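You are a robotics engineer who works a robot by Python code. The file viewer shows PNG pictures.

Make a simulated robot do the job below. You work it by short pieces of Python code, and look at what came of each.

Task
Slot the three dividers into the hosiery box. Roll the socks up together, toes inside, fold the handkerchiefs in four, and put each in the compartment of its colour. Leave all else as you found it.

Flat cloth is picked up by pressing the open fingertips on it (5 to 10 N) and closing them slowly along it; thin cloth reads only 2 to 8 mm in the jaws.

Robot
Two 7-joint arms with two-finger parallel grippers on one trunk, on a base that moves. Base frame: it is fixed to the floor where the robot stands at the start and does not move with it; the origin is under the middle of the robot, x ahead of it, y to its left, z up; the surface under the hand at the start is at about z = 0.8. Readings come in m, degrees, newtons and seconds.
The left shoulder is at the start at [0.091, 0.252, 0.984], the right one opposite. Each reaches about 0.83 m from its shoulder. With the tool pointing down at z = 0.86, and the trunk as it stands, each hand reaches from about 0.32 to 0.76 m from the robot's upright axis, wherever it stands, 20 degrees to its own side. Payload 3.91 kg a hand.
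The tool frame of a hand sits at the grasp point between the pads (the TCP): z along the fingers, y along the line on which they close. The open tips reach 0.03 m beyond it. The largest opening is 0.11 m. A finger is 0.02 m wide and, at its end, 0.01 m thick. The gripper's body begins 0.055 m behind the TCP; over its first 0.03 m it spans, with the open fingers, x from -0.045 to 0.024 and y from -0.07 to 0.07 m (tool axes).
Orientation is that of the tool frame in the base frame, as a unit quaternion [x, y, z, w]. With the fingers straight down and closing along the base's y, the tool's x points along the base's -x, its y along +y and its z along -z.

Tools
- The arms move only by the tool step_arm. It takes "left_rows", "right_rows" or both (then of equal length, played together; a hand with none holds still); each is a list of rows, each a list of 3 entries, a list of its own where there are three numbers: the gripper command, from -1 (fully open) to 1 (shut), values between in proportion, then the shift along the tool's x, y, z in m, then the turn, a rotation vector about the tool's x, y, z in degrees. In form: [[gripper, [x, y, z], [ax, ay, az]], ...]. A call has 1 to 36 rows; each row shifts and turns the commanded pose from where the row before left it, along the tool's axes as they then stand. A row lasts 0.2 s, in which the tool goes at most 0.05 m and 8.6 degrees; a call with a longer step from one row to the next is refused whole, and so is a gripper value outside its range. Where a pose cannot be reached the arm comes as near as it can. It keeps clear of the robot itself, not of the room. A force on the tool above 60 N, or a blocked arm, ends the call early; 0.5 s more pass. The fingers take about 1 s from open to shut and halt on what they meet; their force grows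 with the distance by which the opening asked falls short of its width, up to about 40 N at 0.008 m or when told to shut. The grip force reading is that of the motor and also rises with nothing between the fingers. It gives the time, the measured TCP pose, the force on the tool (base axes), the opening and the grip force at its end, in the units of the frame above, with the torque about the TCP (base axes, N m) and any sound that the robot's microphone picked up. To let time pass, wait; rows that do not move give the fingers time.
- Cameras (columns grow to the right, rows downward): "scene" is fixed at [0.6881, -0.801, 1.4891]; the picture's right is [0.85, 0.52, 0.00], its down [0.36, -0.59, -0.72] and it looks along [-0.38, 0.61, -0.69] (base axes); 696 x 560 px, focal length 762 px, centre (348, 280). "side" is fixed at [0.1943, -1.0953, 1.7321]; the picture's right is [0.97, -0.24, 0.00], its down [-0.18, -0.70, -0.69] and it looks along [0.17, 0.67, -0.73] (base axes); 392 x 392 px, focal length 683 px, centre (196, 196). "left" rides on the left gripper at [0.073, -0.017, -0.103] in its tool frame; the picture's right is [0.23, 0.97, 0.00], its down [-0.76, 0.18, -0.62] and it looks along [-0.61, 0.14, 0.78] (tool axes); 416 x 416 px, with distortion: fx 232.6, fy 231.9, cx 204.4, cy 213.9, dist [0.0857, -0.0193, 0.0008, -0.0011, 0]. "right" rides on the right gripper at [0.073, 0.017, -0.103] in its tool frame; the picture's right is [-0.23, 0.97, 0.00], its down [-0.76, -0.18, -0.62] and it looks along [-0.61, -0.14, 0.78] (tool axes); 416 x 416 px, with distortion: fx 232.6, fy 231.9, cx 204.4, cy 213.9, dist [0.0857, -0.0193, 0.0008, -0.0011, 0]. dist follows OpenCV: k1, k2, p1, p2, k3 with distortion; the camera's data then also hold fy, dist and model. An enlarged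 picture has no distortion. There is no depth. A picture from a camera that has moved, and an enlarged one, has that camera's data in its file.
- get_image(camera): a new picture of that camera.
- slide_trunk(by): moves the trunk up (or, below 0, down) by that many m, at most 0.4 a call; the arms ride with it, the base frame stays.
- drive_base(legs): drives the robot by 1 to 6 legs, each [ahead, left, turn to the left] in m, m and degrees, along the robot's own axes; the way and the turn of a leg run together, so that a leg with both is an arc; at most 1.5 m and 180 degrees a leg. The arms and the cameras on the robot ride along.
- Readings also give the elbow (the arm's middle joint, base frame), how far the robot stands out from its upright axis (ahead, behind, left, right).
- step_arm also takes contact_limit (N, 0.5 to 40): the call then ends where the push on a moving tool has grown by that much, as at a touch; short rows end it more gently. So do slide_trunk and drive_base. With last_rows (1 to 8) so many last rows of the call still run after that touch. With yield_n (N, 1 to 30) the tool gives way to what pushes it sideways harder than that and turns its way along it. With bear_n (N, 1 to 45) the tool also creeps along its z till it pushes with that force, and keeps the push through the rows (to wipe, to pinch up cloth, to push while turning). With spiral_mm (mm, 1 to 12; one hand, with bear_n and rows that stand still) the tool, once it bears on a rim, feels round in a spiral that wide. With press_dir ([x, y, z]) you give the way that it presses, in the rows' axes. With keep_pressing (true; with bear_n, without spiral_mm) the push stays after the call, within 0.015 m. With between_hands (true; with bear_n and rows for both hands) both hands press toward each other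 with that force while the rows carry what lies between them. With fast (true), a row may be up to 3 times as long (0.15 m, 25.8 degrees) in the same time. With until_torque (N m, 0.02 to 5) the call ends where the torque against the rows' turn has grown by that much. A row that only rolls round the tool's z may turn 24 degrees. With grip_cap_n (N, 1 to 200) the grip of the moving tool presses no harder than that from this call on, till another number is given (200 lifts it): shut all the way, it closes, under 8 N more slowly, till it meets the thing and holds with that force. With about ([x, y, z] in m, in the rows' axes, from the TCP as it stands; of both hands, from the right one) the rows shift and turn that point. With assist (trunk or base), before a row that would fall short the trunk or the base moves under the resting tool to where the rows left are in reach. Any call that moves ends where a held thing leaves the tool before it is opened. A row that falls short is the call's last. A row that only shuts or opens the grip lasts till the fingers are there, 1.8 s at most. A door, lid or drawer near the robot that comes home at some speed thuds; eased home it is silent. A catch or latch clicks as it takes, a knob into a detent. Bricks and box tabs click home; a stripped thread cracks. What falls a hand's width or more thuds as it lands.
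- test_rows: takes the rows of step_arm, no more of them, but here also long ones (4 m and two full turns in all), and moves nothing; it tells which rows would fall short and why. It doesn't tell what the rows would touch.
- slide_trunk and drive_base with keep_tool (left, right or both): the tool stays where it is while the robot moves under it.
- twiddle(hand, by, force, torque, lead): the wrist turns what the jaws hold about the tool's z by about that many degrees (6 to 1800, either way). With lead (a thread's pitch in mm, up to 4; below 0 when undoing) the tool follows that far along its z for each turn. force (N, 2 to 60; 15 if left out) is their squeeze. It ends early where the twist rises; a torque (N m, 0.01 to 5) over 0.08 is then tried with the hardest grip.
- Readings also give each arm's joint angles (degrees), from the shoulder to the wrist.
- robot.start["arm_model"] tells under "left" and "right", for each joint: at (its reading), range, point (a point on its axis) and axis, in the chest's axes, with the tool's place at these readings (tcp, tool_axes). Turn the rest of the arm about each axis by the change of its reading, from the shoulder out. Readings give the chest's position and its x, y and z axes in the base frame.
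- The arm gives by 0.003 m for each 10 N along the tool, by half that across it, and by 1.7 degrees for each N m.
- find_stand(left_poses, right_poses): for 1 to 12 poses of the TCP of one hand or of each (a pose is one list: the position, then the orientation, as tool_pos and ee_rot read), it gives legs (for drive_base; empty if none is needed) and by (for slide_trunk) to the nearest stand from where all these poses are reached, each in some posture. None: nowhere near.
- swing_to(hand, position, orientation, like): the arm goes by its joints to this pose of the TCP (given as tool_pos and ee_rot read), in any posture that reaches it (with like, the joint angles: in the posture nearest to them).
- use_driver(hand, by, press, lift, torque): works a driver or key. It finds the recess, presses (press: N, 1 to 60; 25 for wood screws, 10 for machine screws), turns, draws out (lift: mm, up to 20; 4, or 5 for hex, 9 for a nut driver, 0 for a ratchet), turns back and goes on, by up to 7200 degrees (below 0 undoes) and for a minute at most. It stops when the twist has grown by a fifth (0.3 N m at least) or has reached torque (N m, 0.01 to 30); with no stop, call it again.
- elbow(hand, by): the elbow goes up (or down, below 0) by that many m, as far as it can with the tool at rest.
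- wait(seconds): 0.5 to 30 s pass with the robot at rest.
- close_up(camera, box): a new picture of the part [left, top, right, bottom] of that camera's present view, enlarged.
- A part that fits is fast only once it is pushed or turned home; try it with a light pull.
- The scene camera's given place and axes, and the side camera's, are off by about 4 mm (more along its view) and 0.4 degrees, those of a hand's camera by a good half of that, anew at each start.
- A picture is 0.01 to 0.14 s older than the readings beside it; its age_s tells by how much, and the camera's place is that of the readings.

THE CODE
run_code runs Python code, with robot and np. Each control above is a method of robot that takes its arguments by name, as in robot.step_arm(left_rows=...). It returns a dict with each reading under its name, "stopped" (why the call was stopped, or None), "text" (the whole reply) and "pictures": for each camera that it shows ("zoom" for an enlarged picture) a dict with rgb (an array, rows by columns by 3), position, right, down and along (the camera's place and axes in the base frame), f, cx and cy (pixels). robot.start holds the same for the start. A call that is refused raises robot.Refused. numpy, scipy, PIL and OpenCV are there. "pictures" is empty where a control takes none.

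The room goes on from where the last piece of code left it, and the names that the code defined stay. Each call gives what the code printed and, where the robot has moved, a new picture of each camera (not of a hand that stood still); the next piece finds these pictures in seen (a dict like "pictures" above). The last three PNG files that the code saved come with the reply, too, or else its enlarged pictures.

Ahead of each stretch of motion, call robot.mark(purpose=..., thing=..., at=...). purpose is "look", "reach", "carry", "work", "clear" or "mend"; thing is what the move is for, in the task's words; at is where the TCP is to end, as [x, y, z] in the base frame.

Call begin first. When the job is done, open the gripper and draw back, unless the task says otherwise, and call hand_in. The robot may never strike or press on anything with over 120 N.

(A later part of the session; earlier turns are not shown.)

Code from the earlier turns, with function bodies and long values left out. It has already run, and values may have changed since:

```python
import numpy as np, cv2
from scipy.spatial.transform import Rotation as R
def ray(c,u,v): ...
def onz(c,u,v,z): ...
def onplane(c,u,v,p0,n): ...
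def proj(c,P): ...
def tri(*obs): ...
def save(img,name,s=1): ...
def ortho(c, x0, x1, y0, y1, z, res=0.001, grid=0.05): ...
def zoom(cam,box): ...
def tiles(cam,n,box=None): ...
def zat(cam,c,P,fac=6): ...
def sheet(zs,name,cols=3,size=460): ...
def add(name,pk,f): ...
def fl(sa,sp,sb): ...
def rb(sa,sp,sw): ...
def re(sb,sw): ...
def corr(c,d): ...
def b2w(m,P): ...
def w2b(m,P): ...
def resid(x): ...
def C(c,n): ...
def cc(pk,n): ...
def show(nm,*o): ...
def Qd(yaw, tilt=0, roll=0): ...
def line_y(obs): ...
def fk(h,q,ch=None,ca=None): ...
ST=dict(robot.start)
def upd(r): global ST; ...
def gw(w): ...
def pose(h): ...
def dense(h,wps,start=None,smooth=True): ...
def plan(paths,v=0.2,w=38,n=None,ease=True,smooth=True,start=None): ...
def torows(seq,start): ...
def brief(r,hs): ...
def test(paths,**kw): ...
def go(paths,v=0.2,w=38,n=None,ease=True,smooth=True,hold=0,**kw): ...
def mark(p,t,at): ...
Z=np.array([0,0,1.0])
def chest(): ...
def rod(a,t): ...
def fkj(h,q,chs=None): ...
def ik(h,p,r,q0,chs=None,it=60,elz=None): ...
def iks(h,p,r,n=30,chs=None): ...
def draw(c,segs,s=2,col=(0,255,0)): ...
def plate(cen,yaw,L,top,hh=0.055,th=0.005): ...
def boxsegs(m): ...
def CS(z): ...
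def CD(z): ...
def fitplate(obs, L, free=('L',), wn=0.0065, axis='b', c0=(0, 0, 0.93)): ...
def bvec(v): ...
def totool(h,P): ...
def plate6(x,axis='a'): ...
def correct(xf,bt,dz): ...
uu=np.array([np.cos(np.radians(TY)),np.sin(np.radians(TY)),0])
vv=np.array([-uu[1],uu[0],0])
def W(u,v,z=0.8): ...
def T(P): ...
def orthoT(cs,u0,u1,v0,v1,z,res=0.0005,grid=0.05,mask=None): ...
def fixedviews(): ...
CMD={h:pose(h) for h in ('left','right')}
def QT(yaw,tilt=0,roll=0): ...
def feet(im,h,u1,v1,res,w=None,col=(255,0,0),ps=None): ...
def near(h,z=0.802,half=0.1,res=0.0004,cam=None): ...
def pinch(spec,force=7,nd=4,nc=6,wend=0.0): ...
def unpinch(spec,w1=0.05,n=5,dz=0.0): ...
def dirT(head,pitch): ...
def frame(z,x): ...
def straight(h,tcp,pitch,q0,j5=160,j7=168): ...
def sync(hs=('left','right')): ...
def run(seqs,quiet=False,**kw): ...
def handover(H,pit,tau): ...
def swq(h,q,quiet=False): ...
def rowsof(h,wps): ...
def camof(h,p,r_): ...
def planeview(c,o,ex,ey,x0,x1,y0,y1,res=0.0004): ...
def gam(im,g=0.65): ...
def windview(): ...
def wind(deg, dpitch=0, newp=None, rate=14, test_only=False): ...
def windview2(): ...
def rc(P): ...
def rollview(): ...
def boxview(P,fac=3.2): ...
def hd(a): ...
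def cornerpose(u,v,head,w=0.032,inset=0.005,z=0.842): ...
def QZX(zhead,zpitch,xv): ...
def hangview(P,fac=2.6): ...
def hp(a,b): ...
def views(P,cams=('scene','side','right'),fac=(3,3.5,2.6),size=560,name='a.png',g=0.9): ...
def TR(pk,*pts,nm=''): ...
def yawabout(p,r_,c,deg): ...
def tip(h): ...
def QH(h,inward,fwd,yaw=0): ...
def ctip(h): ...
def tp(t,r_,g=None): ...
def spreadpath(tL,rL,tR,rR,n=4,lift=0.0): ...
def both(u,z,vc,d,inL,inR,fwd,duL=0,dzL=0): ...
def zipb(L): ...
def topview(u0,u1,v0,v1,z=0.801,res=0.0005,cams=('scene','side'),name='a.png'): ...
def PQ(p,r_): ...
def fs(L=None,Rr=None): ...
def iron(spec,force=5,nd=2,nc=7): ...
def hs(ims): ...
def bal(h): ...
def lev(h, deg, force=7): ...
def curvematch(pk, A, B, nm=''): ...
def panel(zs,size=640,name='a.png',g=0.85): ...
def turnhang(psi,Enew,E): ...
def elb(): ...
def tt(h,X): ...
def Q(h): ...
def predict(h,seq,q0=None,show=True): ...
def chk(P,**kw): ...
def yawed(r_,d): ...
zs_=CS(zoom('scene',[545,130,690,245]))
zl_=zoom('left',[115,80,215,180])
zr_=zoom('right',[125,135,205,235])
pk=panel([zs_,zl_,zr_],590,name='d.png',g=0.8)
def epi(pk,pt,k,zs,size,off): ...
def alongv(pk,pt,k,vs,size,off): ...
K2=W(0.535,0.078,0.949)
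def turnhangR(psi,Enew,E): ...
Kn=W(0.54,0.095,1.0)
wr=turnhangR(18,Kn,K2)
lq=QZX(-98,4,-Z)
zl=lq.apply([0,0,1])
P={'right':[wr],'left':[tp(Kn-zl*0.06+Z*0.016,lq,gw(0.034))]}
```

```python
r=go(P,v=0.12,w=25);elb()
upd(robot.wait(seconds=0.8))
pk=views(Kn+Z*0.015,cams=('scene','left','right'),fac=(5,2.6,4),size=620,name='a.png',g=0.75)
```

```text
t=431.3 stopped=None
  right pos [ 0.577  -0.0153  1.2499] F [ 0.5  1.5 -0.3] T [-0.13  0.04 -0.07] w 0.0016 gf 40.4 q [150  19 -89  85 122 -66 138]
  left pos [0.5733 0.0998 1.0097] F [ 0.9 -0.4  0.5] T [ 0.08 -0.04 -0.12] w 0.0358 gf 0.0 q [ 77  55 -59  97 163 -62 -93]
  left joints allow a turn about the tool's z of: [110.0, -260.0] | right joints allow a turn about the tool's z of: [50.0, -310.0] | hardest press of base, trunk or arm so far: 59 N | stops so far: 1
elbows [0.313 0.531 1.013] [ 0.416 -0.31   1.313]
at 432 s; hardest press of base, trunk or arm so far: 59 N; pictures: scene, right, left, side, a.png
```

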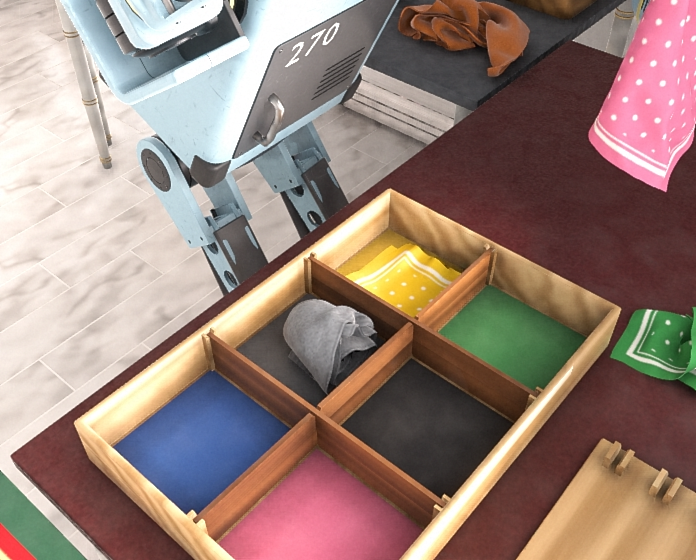

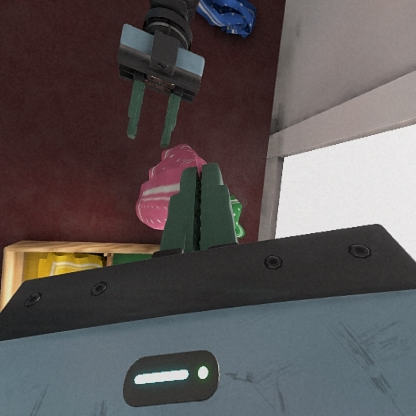

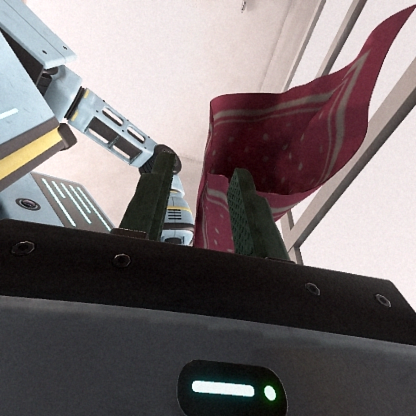

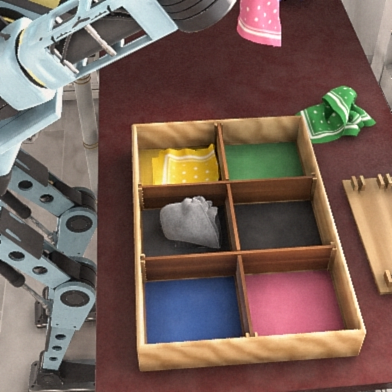

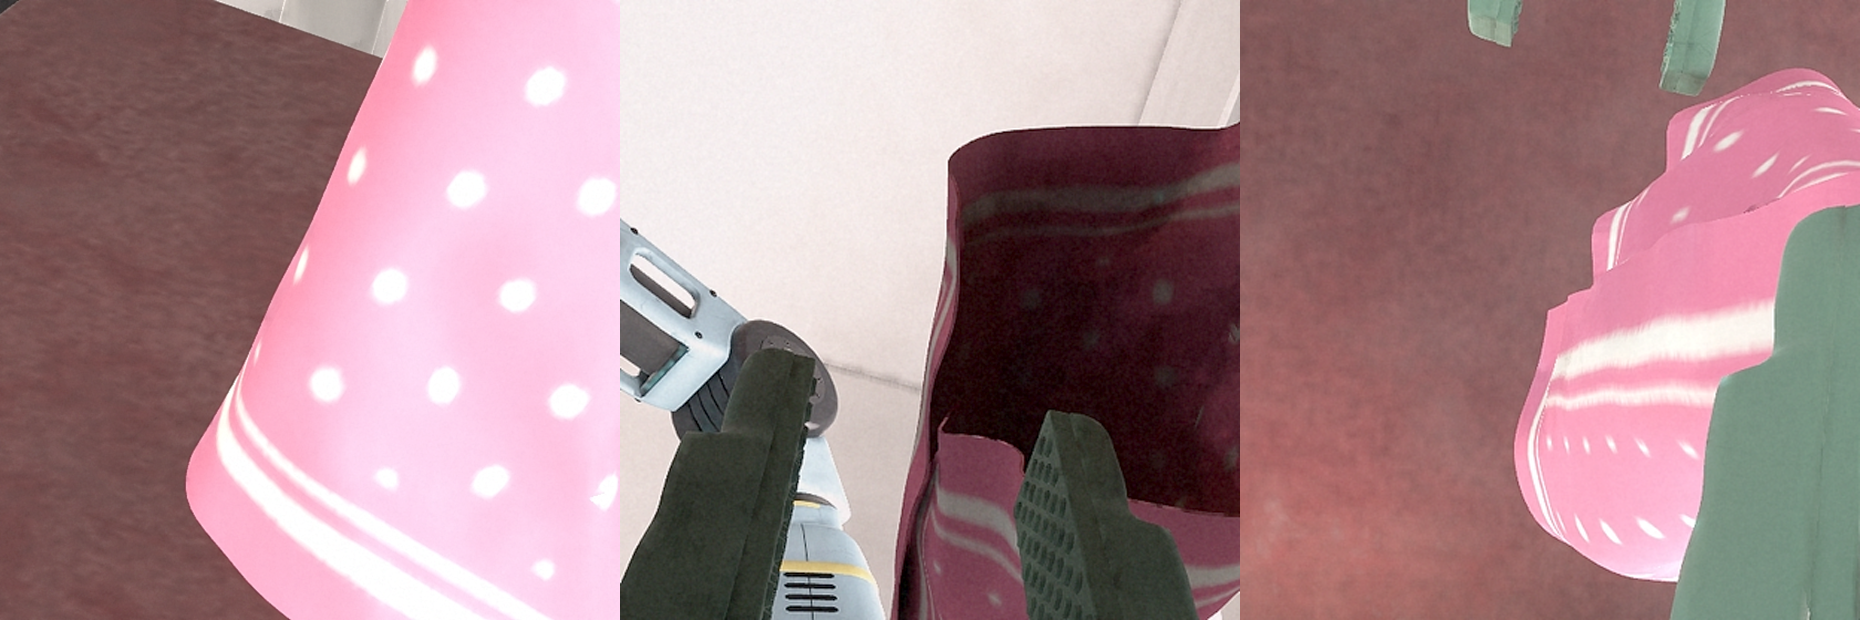

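```python
for x in curvematch(pk,[(1548,310),(1540,360),(1522,410),(1570,293),(1592,285)],[(948,160),(948,190),(958,225),(955,290),(940,350),(930,400),(928,450),(910,500),(895,600)],'A'): print('     tool',tt('left',x))
print(tt('left',Kn))
z=zoom('left',[170,80,250,200]);save(gam(z['rgb'],0.6),'b.png',1.8)
```

```text
A (1548, 310) [958. 228.] [0.542 0.094 0.998] 0.0
A (1540, 360) [956. 219.] [0.541 0.081 1.001] 0.0
A (1522, 410) [949. 194.] [0.538 0.068 1.001] 0.0
A (1570, 293) [930. 410.] [0.546 0.096 1.04 ] 0.0
A (1592, 285) [901. 558.] [0.549 0.094 1.087] 0.0
     tool [0.018  0.0024 0.09  ]
     tool [0.0159 0.003  0.1033]
     tool [0.0171 0.0012 0.1166]
     tool [-0.0241  0.0063  0.0907]
     tool [-0.0712  0.0094  0.0951]
[0.016  0.     0.0895]
at 432 s; hardest press of base, trunk or arm so far: 59 N; pictures: b.png
```

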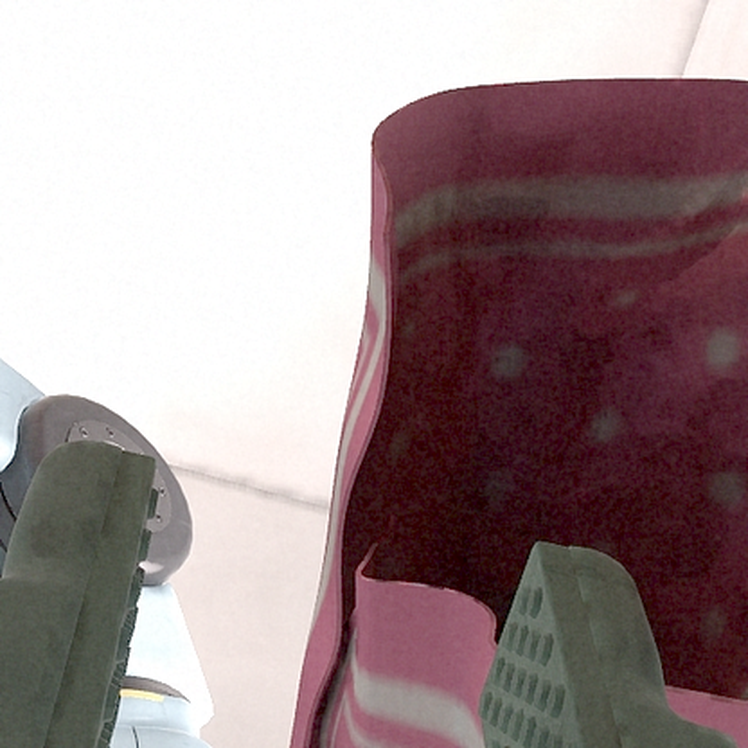

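```python
p,r_=CMD['left']
r=go({'left':[(p+r_.apply([0.004,0.003,0.04]),r_,gw(0.03)),(p+r_.apply([0.004,0.003,0.085]),r_,gw(0.03))]},v=0.07);elb()
pk=views(tip('left'),cams=('left','right'),fac=(2.6,4),size=620,name='a.png',g=0.7)
```

```text
t=434.3 stopped=None
  left pos [0.5521 0.0168 1.0123] F [ 1.  -0.1  0.7] T [ 0.1  -0.04 -0.12] w 0.0298 gf 0.0 q [ 69  42 -48 102 145 -54 -80]
  left joints allow a turn about the tool's z of: [110.0, -260.0] | hardest press of base, trunk or arm so far: 59 N | stops so far: 1
elbows [0.332 0.479 0.958] [ 0.416 -0.31   1.314]
at 435 s; hardest press of base, trunk or arm so far: 59 N; pictures: scene, left, side, a.png
```

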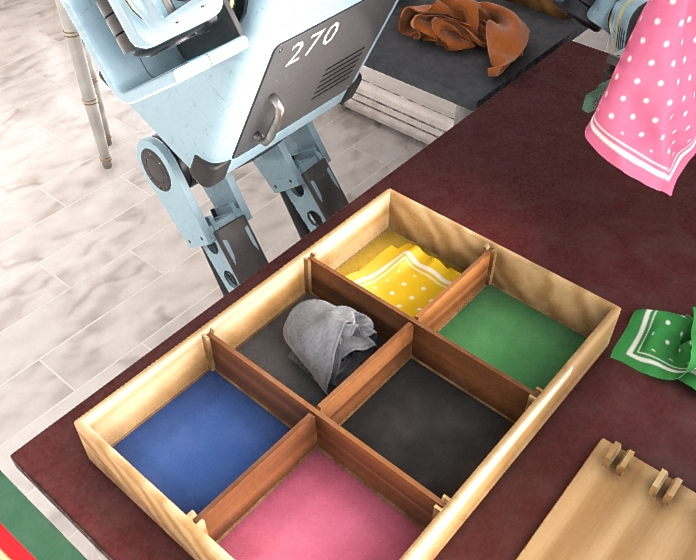

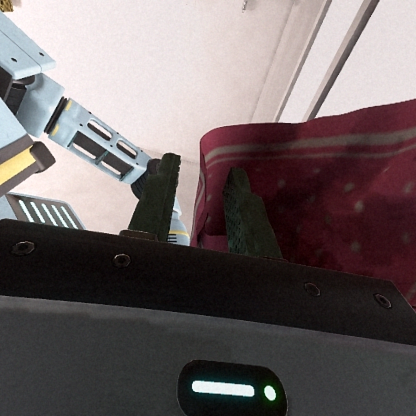

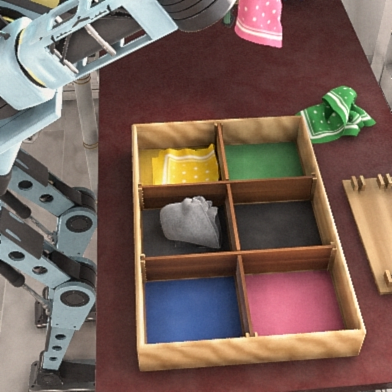

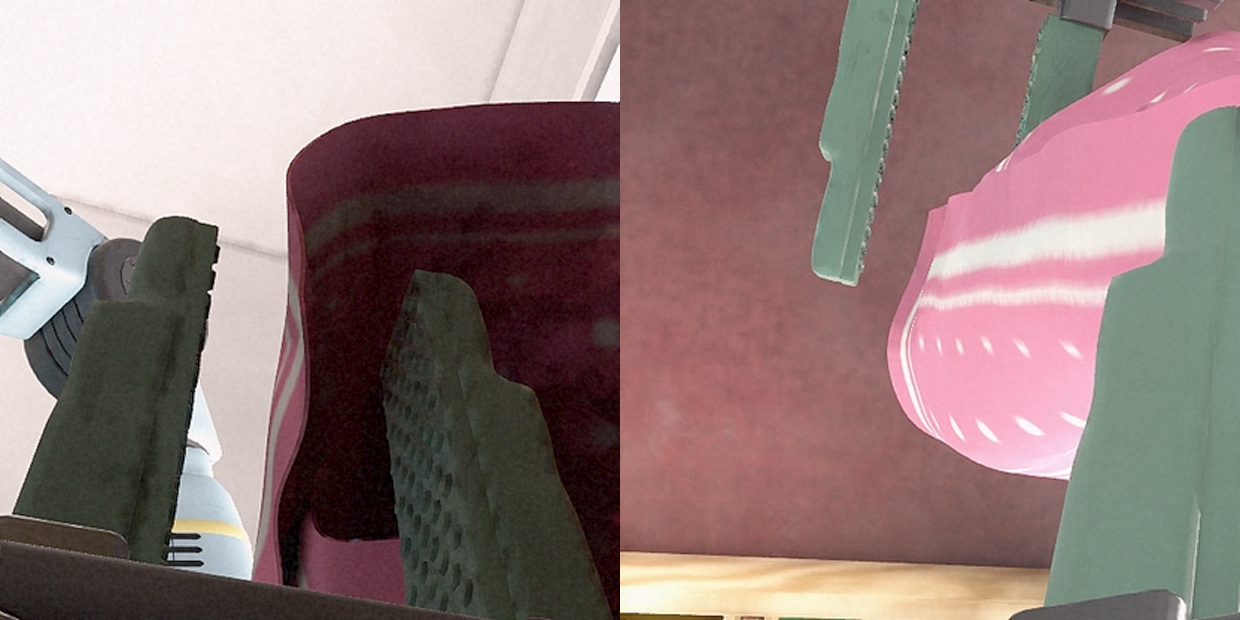

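```python
p,r_=CMD['left']
r=run({'left':[(p,r_,gw(w)) for w in (0.016,0.0,0.0)]})
rr_=CMD['right'][1]
P={'left':[tp(W(0.545,0.15,1.05),QZX(-92,-18,-Z),1.0),tp(W(0.55,0.225,1.13),QZX(-84,-45,-Z),1.0),tp(W(0.55,0.205,1.19),QZX(-78,-58,-Z),1.0),tp(W(0.55,0.16,1.215),QZX(-75,-60,-Z),1.0)],
   'right':[tp(W(0.575,0.06,1.205),rr_,1.0),tp(W(0.56,0.04,1.14),rr_,1.0),tp(W(0.555,0.06,1.07),rr_,1.0),tp(W(0.55,0.085,1.04),rr_,1.0)]}
ok=chk(P,v=0.13,w=30)
sq=plan(P,v=0.13,w=30);print(np.round([np.linalg.norm(a[0]+a[1].apply([0,0,.03])-b[0]-b[1].apply([0,0,.03])) for a,b in zip(sq['left'],sq['right'])],3))
```

```text
t=435.8 stopped=None
  left pos [0.5521 0.017  1.012 ] F [ 0.8 -0.5  0.9] T [ 0.11 -0.05 -0.11] w 0.0018 gf 40.0 q [ 69  42 -48 102 145 -54 -80]
  left joints allow a turn about the tool's z of: [110.0, -260.0] | hardest press of base, trunk or arm so far: 59 N | stops so far: 1
left min elbow z 0.965 end elbow [0.394 0.476 1.218] end q [131.  42. -61.  98. 114. -96.  -8.] max err 0.0002 min|j6| 54
right min elbow z 1.252 end elbow [ 0.437 -0.342  1.252] end q [ 139.   24. -102.  109.  101.  -44.  152.] max err 0.0002 min|j6| 44
every row is in reach
[0.213 0.205 0.196 0.188 0.181 0.177 0.176 0.179 0.183 0.186 0.183 0.183 0.189 0.19  0.19  0.19 ]
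at 436 s; hardest press of base, trunk or arm so far: 59 N; pictures: scene, left, side
```

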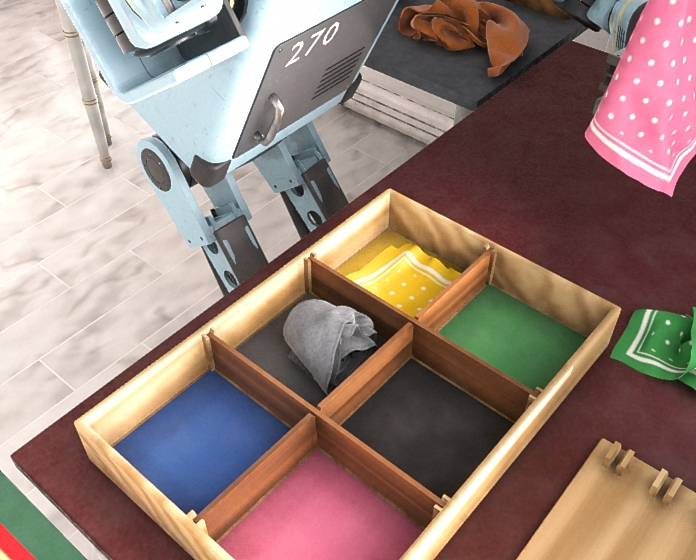

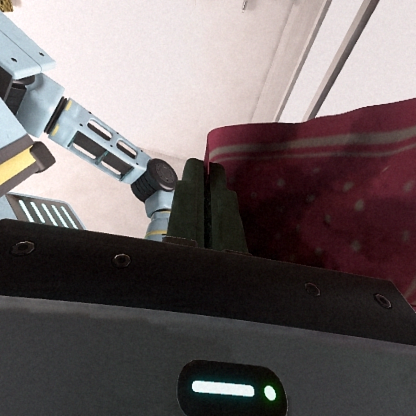

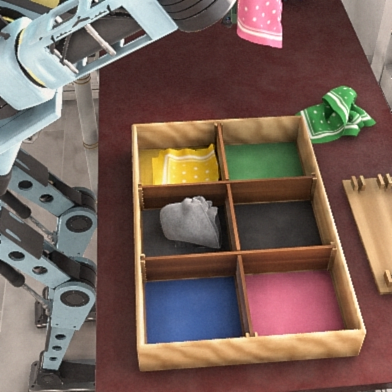

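```python
mark('work','pink handkerchief',W(0.55,0.24,1.12))
P1={'left':[P['left'][0],tp(W(0.55,0.235,1.10),QZX(-84,-48,-Z),1.0)],'right':[tp(W(0.575,0.06,1.19),rr_,1.0),tp(W(0.56,0.04,1.10),rr_,1.0)]}
if chk(P1,v=0.13,w=30):
    r=go(P1,v=0.13,w=30);elb()
    upd(robot.wait(seconds=0.6))
    pk=views(W(0.55,0.1,1.02),cams=('scene','right','left'),fac=(2,1.6,1.2),size=620,name='a.png',g=0.85)
```

```text
left min elbow z 0.966 end elbow [0.318 0.556 1.128] end q [108.  63. -57. 108. 120. -82. -35.] max err 0.0000 min|j6| 54
right min elbow z 1.263 end elbow [ 0.416 -0.38   1.263] end q [142.  31. -97. 108. 111. -52. 143.] max err 0.0001 min|j6| 52
every row is in reach
at 436 s; hardest press of base, trunk or arm so far: 59 N; pictures: scene, side
```

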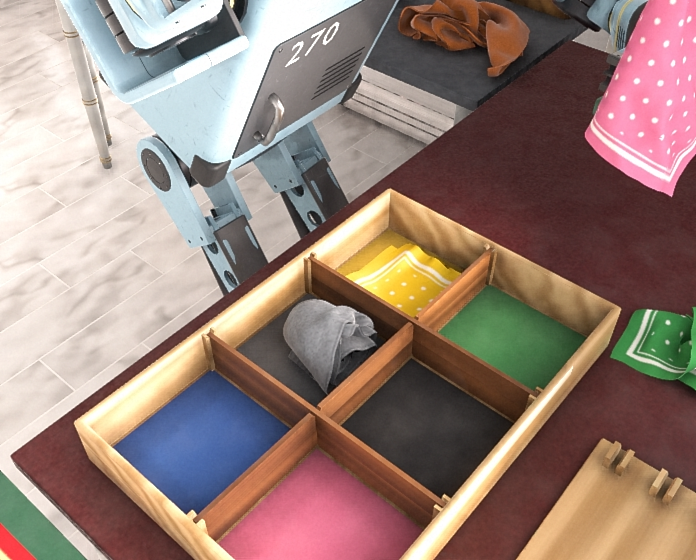

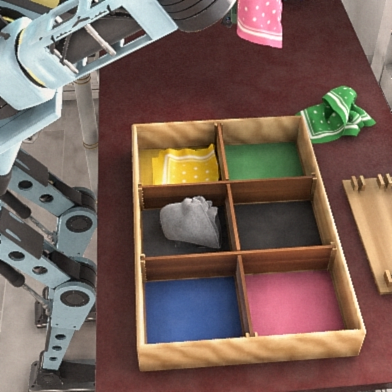

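```python
r=go(P1,v=0.13,w=30);elb()
upd(robot.wait(seconds=0.6))
pk=views(W(0.55,0.1,1.02),cams=('scene','right','left'),fac=(2,1.6,1.2),size=620,name='a.png',g=0.85)
```

```text
t=438.4 stopped=None
  left pos [0.5793 0.1699 1.1229] F [ 0.5 -3.4 -0.3] T [ 0.08  0.05 -0.08] w 0.0018 gf 39.9 q [107  62 -55 108 119 -82 -34]
  right pos [ 0.5513 -0.0598  1.1236] F [0.9 5.  0.8] T [-0.07  0.07  0.04] w 0.0016 gf 40.0 q [143  31 -97 108 112 -51 142]
  left joints allow a turn about the tool's z of: [140.0, -210.0] | right joints allow a turn about the tool's z of: [60.0, -320.0] | hardest press of base, trunk or arm so far: 59 N | stops so far: 1
elbows [0.321 0.554 1.125] [ 0.415 -0.379  1.264]
at 440 s; hardest press of base, trunk or arm so far: 59 N; pictures: scene, right, left, side, a.png
```

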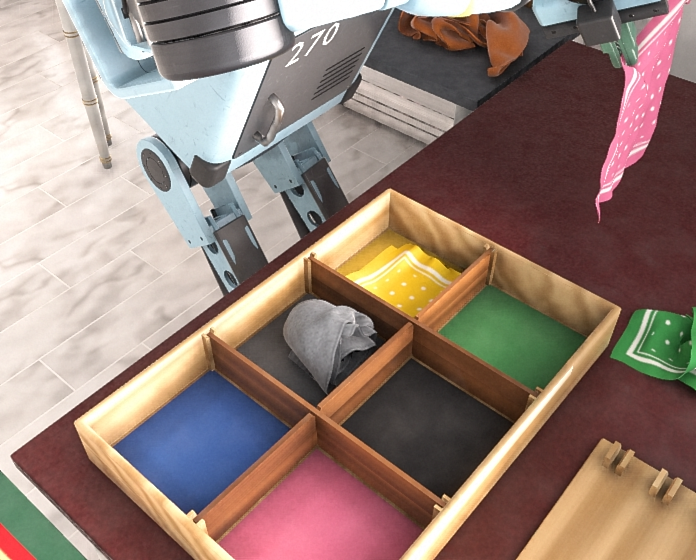

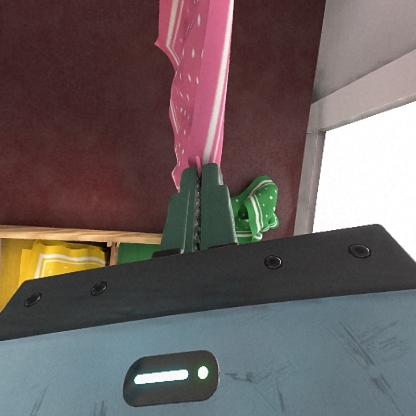

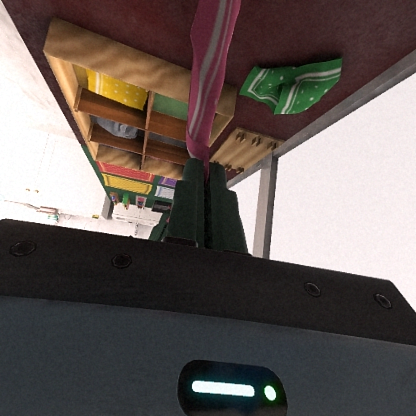

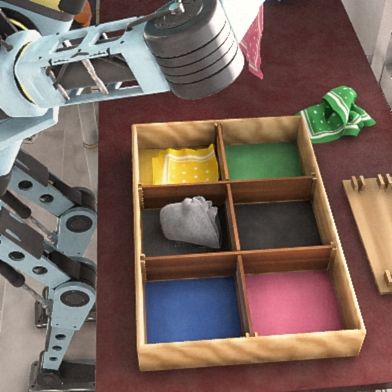

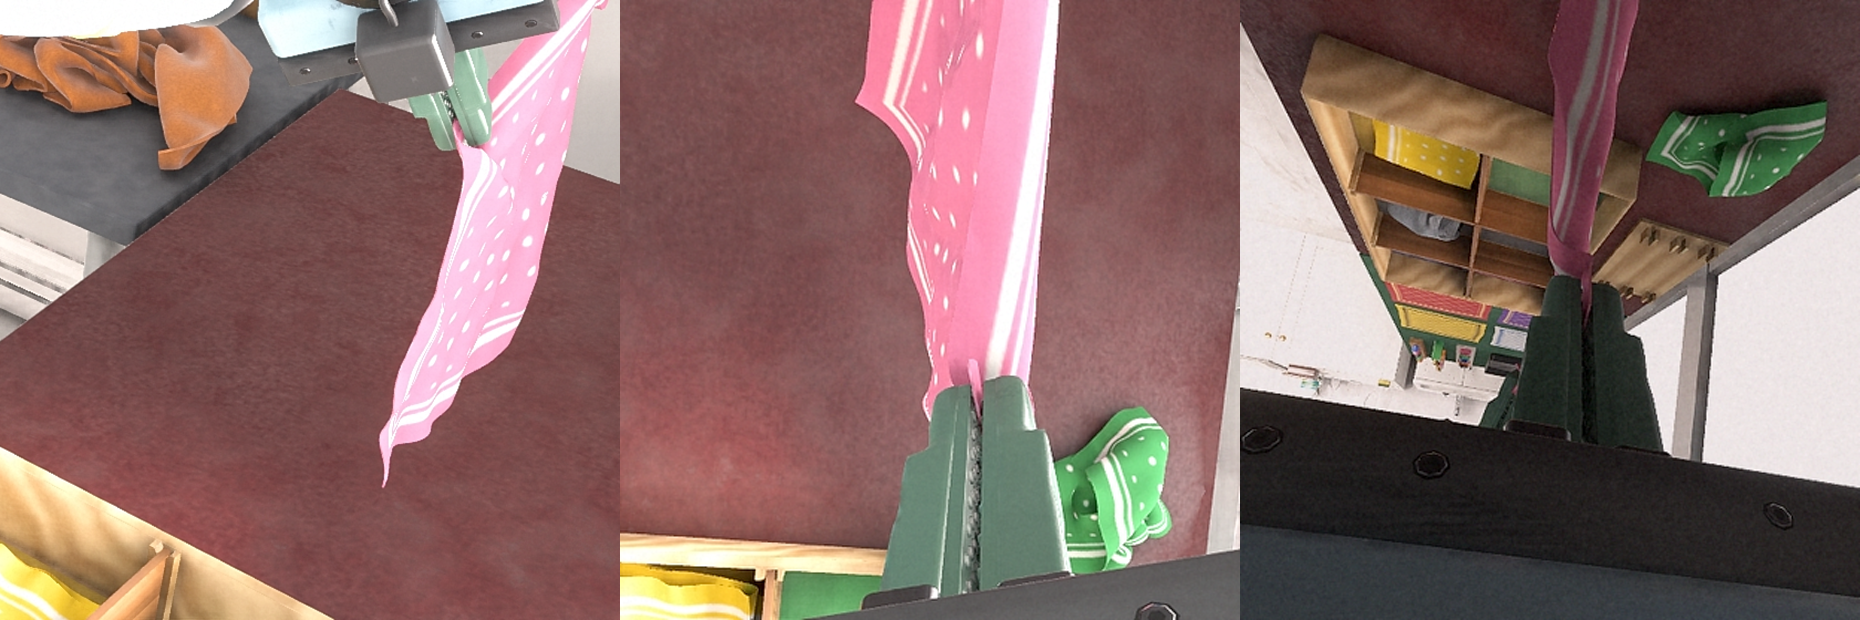

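```python
RZ=R.from_euler('z',180,degrees=True)
def bothi(u,z,vc,d,inL,inR,fwd,fwdR=None,duL=0,dzL=0,yawR=0):
    return tp(W(u+duL,vc+d/2,z+dzL),QH('left',inL,fwd)),tp(W(u,vc-d/2,z),QH('right',inR,fwd if fwdR is None else fwdR,yawR)*RZ)
for inR,f2 in ((38,30),(38,15),(30,20),(30,0)):
    L=[bothi(0.50,1.06,0.165,0.185,15,inR,10),bothi(0.54,0.97,0.165,0.185,12,inR,8),bothi(0.66,0.868,0.165,0.185,10,inR,5),bothi(0.60,0.89,0.165,0.185,10,inR,20,f2*0.6),bothi(0.52,0.825,0.165,0.185,10,inR,35,f2)]
    print(inR,f2,test(zipb(L))[:300]);_=predict('right',plan(zipb(L))['right'])
print('away')
for inR,f2 in ((38,-25),(30,-25)):
    L=[bothi(0.60,1.06,0.165,0.185,15,inR,5),bothi(0.55,0.97,0.165,0.185,12,inR,0),bothi(0.45,0.868,0.165,0.185,10,inR,0),bothi(0.50,0.89,0.165,0.185,10,inR,-12),bothi(0.585,0.825,0.165,0.185,10,inR,f2)]
    print(inR,f2,test(zipb(L))[:300]);_=predict('right',plan(zipb(L))['right'])
```

```text
38 30 every row is in reach
right min elbow z 1.140 end elbow [ 0.467 -0.258  1.215] end q [ 134.    7. -145.  118.  162.   32.   92.] max err 0.0300 min|j6| 4
38 15 every row is in reach
right min elbow z 1.140 end elbow [ 0.46  -0.241  1.244] end q [ 140.    5. -145.  113.  162.   14.  108.] max err 0.0094 min|j6| 5
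30 20 every row is in reach
right min elbow z 1.170 end elbow [ 0.455 -0.225  1.257] end q [ 142.    2. -145.  111.  162.   11.  109.] max err 0.0543 min|j6| 2
30 0 every row is in reach
right min elbow z 1.170 end elbow [ 0.466 -0.265  1.217] end q [ 134.    9. -133.  104.  110.  -18.  166.] max err 0.0001 min|j6| 18
away
38 -25 every row is in reach
right min elbow z 1.087 end elbow [ 0.47  -0.284  1.087] end q [ 110.   14. -107.   68.  138.  -57.  132.] max err 0.0002 min|j6| 4
30 -25 every row is in reach
right min elbow z 1.111 end elbow [ 0.476 -0.253  1.111] end q [ 114.    8. -114.   64.  141.  -61.  132.] max err 0.0002 min|j6| 1
at 441 s; hardest press of base, trunk or arm so far: 59 N; pictures: scene, side
```

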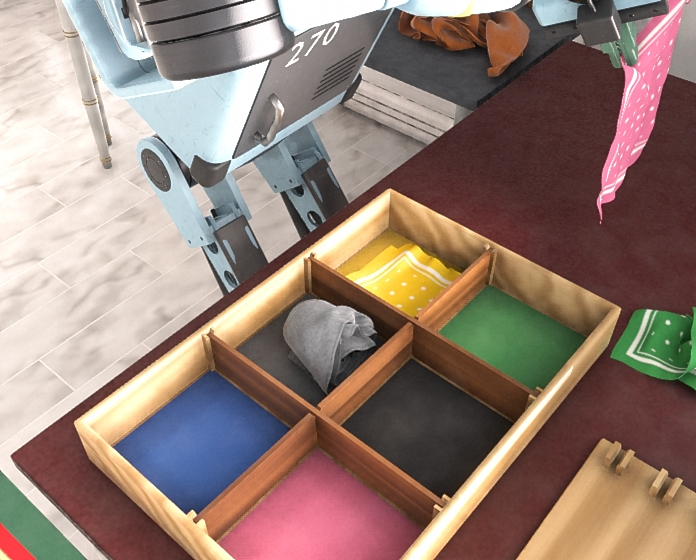

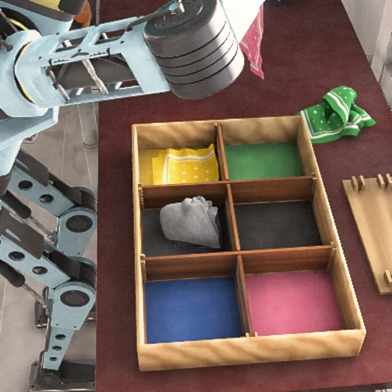

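```python
for h in ('left','right'): print(h,np.round(T(tip(h)),3),ST[h+'_force'],ST[h+'_grip_width'])
elb()
s=robot.get_image(camera='scene')['pictures']['scene'];d=robot.get_image(camera='side')['pictures']['side']
save(hs([cv2.resize(s['rgb'],None,fx=1.4,fy=1.4),cv2.resize(d['rgb'],None,fx=2,fy=2)]),'b.png')
pk=views(W(0.55,0.14,0.99),cams=('scene','side'),fac=(2.2,2.2),size=800)
```

```text
left [0.55  0.234 1.1  ] [0.4, -3.0, -0.4] 0.0018
right [0.559 0.041 1.1  ] [1.0, 4.6, 0.9] 0.0016
elbows [0.321 0.554 1.125] [ 0.415 -0.379  1.264]
at 441 s; hardest press of base, trunk or arm so far: 59 N; pictures: b.png, a.png
```

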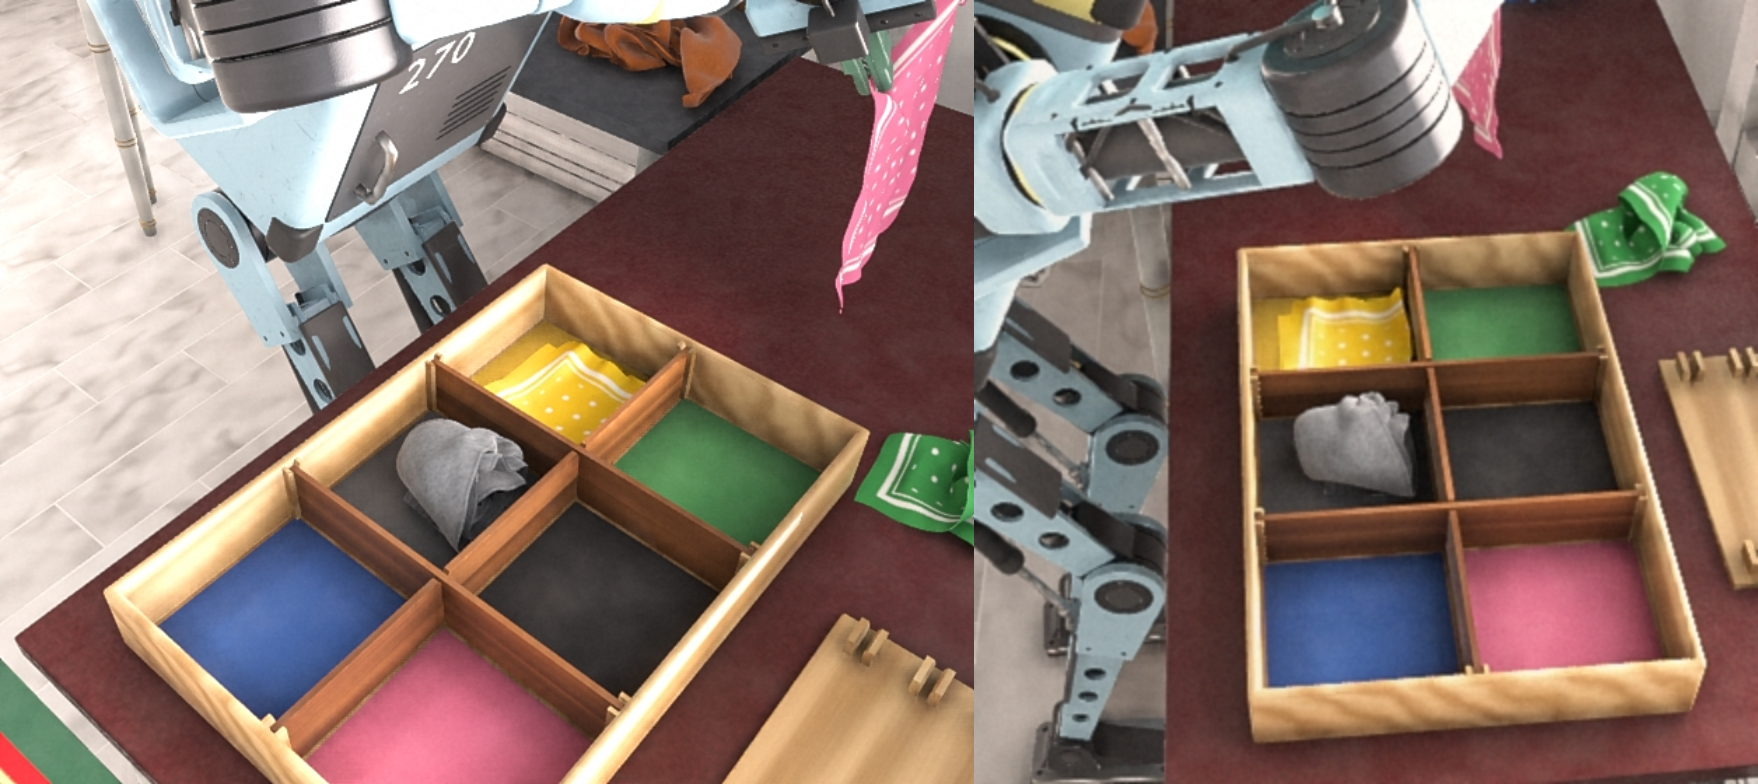

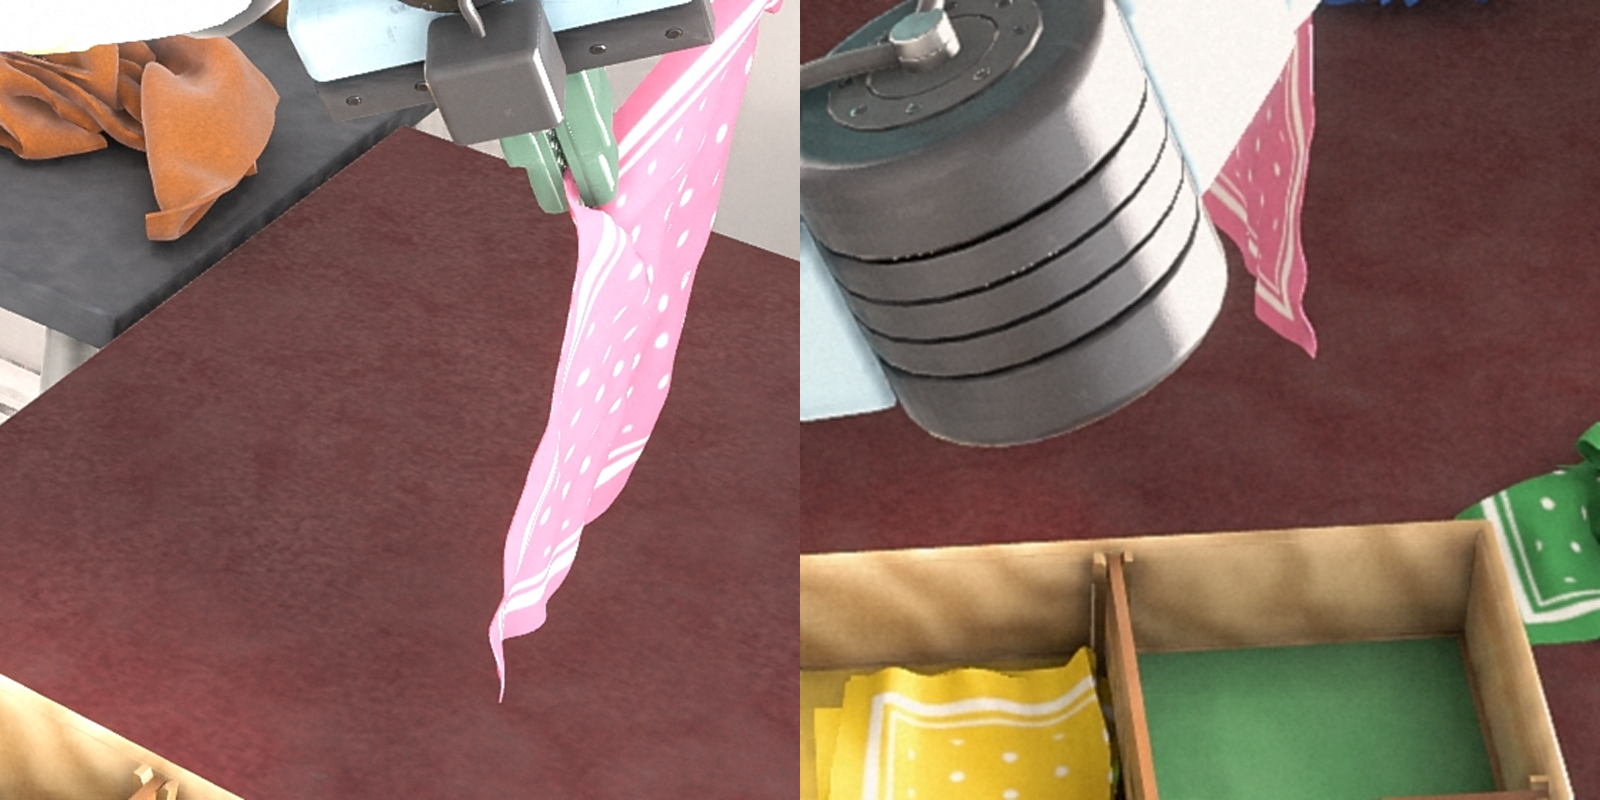

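```python
l=robot.get_image(camera='left')['pictures']['left'];r=robot.get_image(camera='right')['pictures']['right']
save(hs([cv2.resize(l['rgb'],None,fx=2.2,fy=2.2,interpolation=cv2.INTER_CUBIC),cv2.resize(r['rgb'],None,fx=2.2,fy=2.2,interpolation=cv2.INTER_CUBIC)]),'a.png')
for h in ('left','right'):
    p,r_=pose(h);M=r_.as_matrix()
    print(h,'axes in T: x',np.round([M[:,0]@uu,M[:,0]@vv,M[2,0]],2),'y',np.round([M[:,1]@uu,M[:,1]@vv,M[2,1]],2),'z',np.round([M[:,2]@uu,M[:,2]@vv,M[2,2]],2),np.round(Q(h)))
```

```text
left axes in T: x [-0.08  0.74 -0.66] y [0.99 0.11 0.  ] z [ 0.08 -0.66 -0.75] [107.  62. -55. 108. 118. -82. -34.]
right axes in T: x [-0.44  0.76  0.48] y [0.88 0.26 0.39] z [ 0.17  0.59 -0.79] [143.  31. -97. 108. 112. -51. 142.]
at 441 s; hardest press of base, trunk or arm so far: 59 N; pictures: a.png
```

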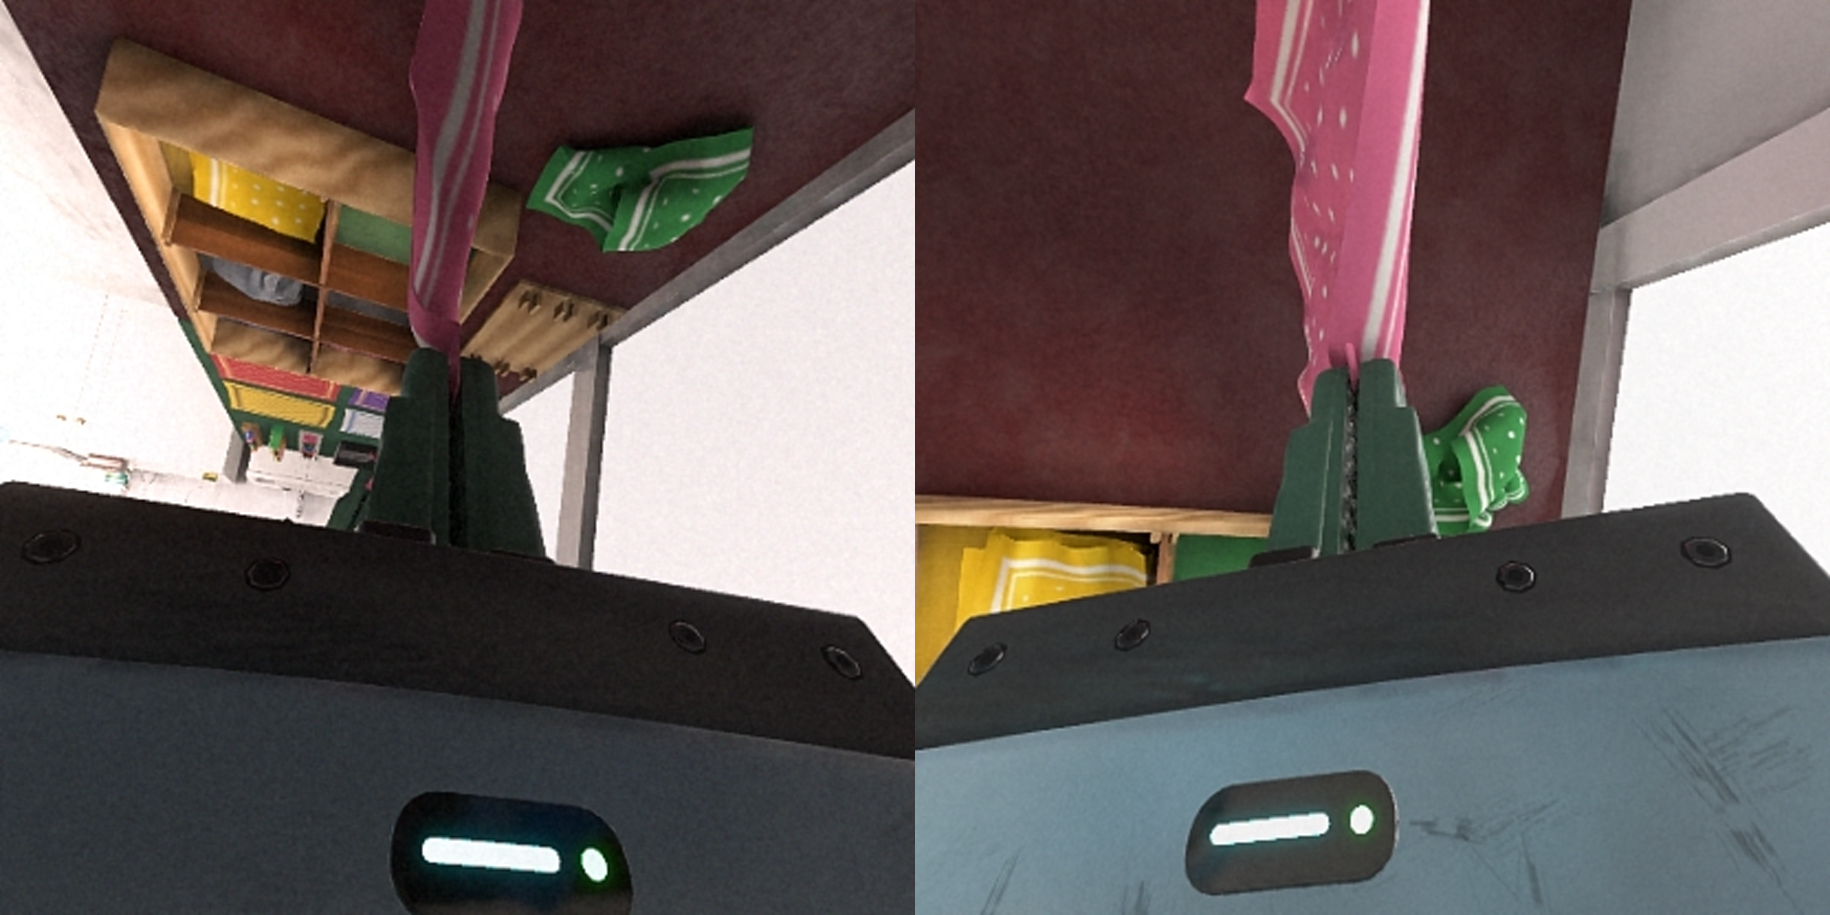

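```python
VC=0.16;D=0.187
def mk(pts):
    L=[];Rr=[]
    for a in pts:
        l_,r_=bothi(*a) if not isinstance(a,dict) else bothi(**a)
        L.append(l_);Rr.append(r_)
    return {'left':L,'right':Rr}
lay=[(0.49,1.075,VC,D,22,32,0,0),(0.475,1.04,VC,D,16,30,0,0),(0.49,1.0,VC,D,14,30,0,0),(0.54,0.945,VC,D,12,30,8,0),(0.60,0.89,VC,D,12,30,15,0),(0.65,0.865,VC,D,12,30,20,0)]
back=[(0.60,0.89,VC,D,12,30,20,0),(0.55,0.86,VC,D,12,30,20,0),(0.505,0.82,VC,D,12,30,20,0)]
P=mk(lay+back)
print(chk(P,v=0.12,w=30))
sq=plan(P,v=0.12,w=30)
for h in sq:
    o=predict(h,sq[h],show=False)
    for x in o[::3]: print(h,np.round(x[0]),np.round(x[2],3),round(x[1],4))
```

```text
left min elbow z 1.058 end elbow [0.279 0.566 1.058] end q [ 84.  67. -78. 133.  55. -66. -23.] max err 0.0002 min|j6| 66
right min elbow z 1.156 end elbow [ 0.463 -0.255  1.231] end q [ 137.    7. -137.  108.  108.  -13.  170.] max err 0.0002 min|j6| 13
every row is in reach
True
left [108.  62. -55. 108. 119. -83. -34.] [0.319 0.555 1.126] 0.0
left [111.  63. -57. 114. 116. -92. -31.] [0.317 0.557 1.137] 0.0
left [112.  63. -60. 123. 111. -97. -26.] [0.319 0.555 1.138] 0.0
left [107.  61. -66. 123.  99. -93. -28.] [0.325 0.55  1.117] 0.0
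left [102.  59. -69. 120.  86. -85. -32.] [0.333 0.543 1.097] 0.0
left [ 97.  56. -72. 113.  76. -77. -37.] [0.342 0.532 1.076] 0.0
left [ 95.  53. -73. 105.  70. -71. -40.] [0.355 0.518 1.062] 0.0001
left [ 94.  60. -73. 121.  68. -73. -32.] [0.321 0.547 1.073] 0.0
left [ 87.  65. -76. 131.  59. -68. -25.] [0.289 0.562 1.062] 0.0
right [143.  31. -98. 108. 112. -51. 145.] [ 0.415 -0.376  1.269] 0.0002
right [145.  27. -99. 110. 117. -52. 161.] [ 0.418 -0.357  1.282] 0.0
right [ 150.   24. -108.  115.  122.  -45.  170.] [ 0.412 -0.34   1.304] 0.0
right [ 146.   21. -115.  113.  118.  -39.  168.] [ 0.43  -0.326  1.282] 0.0
right [ 137.   19. -117.  103.  117.  -39.  159.] [ 0.451 -0.315  1.239] 0.0
right [ 129.   16. -116.   90.  118.  -41.  149.] [ 0.466 -0.3    1.191] 0.0
right [ 122.   13. -113.   75.  122.  -46.  138.] [ 0.474 -0.28   1.156] 0.0
right [ 130.   17. -118.   94.  116.  -37.  153.] [ 0.465 -0.303  1.196] 0.0
right [ 132.   14. -127.  105.  105.  -25.  167.] [ 0.465 -0.29   1.205] 0.0
at 441 s; hardest press of base, trunk or arm so far: 59 N; pictures: scene, side
```

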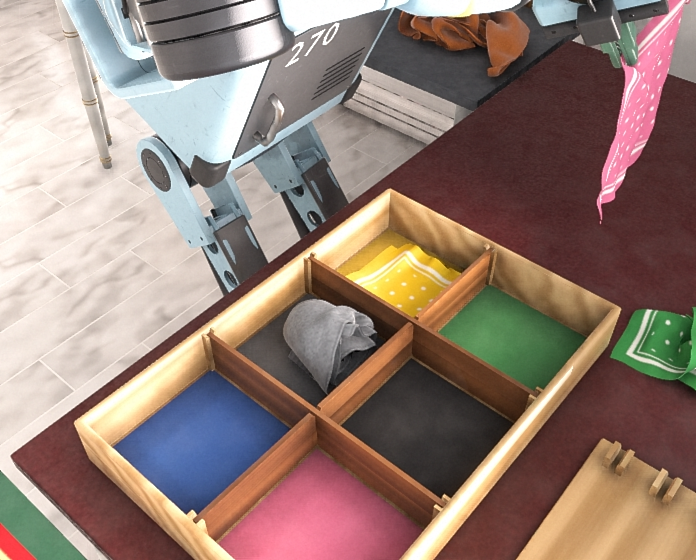

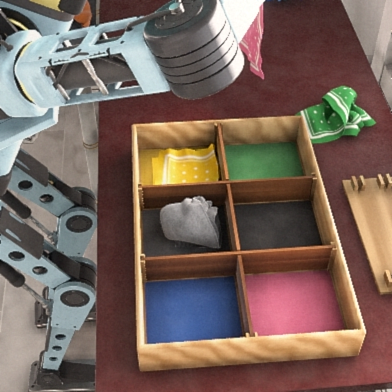

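```python
lay=[(0.59,1.075,VC,D,28,34,0,-8),(0.615,1.04,VC,D,16,32,0,-5),(0.60,1.0,VC,D,14,32,0,-5),(0.55,0.945,VC,D,12,32,-5,-8),(0.49,0.89,VC,D,12,32,-10,-12),(0.44,0.865,VC,D,12,32,-12,-15)]
back=[(0.49,0.89,VC,D,12,32,-18,-18),(0.54,0.86,VC,D,12,32,-22,-22),(0.585,0.82,VC,D,12,32,-25,-25)]
P=mk(lay+back)
print(chk(P,v=0.12,w=30))
sq=plan(P,v=0.12,w=30)
for h in sq:
    o=predict(h,sq[h],show=False)
    for x in o[::3]: print(h,np.round(x[0]),np.round(x[2],3),round(x[1],4))
print([j['range'] for j in robot.start['arm_model']['right']['joints']] if 'joints' in robot.start['arm_model']['right'] else robot.start['arm_model']['right'])
```

```text
left min elbow z 1.049 end elbow [0.41  0.452 1.049] end q [ 97.  38. -79.  74. 100. -98. -51.] max err 0.0001 min|j6| 83
right min elbow z 1.084 end elbow [ 0.471 -0.272  1.084] end q [ 109.   12. -104.   65.  132.  -63.  135.] max err 0.0002 min|j6| 35
every row is in reach
True
left [107.  62. -55. 107. 119. -83. -35.] [0.322 0.553 1.125] 0.0001
left [110.  58. -58. 102. 115. -90. -38.] [0.342 0.539 1.131] 0.0
left [113.  52. -61.  95. 110. -96. -42.] [0.367 0.519 1.136] 0.0
left [112.  48. -68.  96.  99. -98. -41.] [0.386 0.5   1.129] 0.0
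left [107.  52. -70. 105.  98. -95. -37.] [0.367 0.517 1.107] 0.0
left [101.  57. -73. 114.  97. -91. -33.] [0.344 0.533 1.088] 0.0
left [ 95.  62. -76. 125.  95. -86. -28.] [0.312 0.553 1.076] 0.0
left [ 99.  55. -75. 110. 102. -95. -33.] [0.35  0.527 1.078] 0.0
left [ 98.  45. -77.  89. 101. -97. -43.] [0.387 0.487 1.062] 0.0
left [ 97.  38. -79.  74. 100. -98. -51.] [0.41  0.452 1.049] 0.0
right [143.  30. -98. 107. 113. -52. 143.] [ 0.417 -0.375  1.266] 0.0001
right [140.  25. -97.  96. 122. -58. 147.] [ 0.434 -0.345  1.259] 0.0
right [136.  20. -98.  83. 131. -65. 150.] [ 0.451 -0.316  1.239] 0.0
right [ 132.   19. -101.   83.  126.  -60.  148.] [ 0.458 -0.31   1.217] 0.0
right [ 129.   21. -105.   94.  122.  -52.  154.] [ 0.459 -0.325  1.199] 0.0
right [ 127.   22. -110.  103.  117.  -44.  160.] [ 0.459 -0.332  1.182] 0.0
right [ 126.   22. -116.  113.  110.  -35.  170.] [ 0.461 -0.33   1.174] 0.0
right [ 123.   22. -109.  102.  122.  -46.  158.] [ 0.462 -0.331  1.16 ] 0.0
right [ 114.   17. -106.   82.  129.  -56.  144.] [ 0.469 -0.304  1.115] 0.0
right [ 109.   12. -104.   65.  132.  -63.  135.] [ 0.471 -0.272  1.084] 0.0
{'at': [51.7, 128.58, 1.42, 104.75, 130.96, -96.57, 12.04], 'range': [[-66.0, 170.0], [-23.0, 147.0], [-147.0, 147.0], [2.0, 144.0], [-164.0, 164.0], [-115.0, 115.0], [-172.0, 172.0]], 'point': [[0.02, -0.182, 0.0], [0.02, -0.252, 0.0], [-0.0289, -0.3301, 0.0386], [-0.1247, -0.5117, 0.1525], [-0.0646, -0.5132, 0.2359], [0.0835, -0.4685, 0.3762], [0.1164, -0.4687, 0.3322]], 'axis': [[0.0, -1.0, 0.0], [-0.6198, 0.0, -0.7848], [-0.4894, -0.7818, 0.3865], [-0.6287, 0.6234, 0.4649], [0.7091, 0.214, 0.6719], [0.1709, -0.9766, 0.1307], [0.5984, -0.0025, -0.8012]], 'slides': [False, False, False, False, False, False, False], 'tcp': [0.1972, -0.469, 0.224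], 'tool_axes': [[-0.8012, -0.0068, -0.5984], [-0.004, 1.0, -0.006], [0.5984, -0.0025, -0.8012]]}
at 441 s; hardest press of base, trunk or arm so far: 59 N; pictures: scene, side
```

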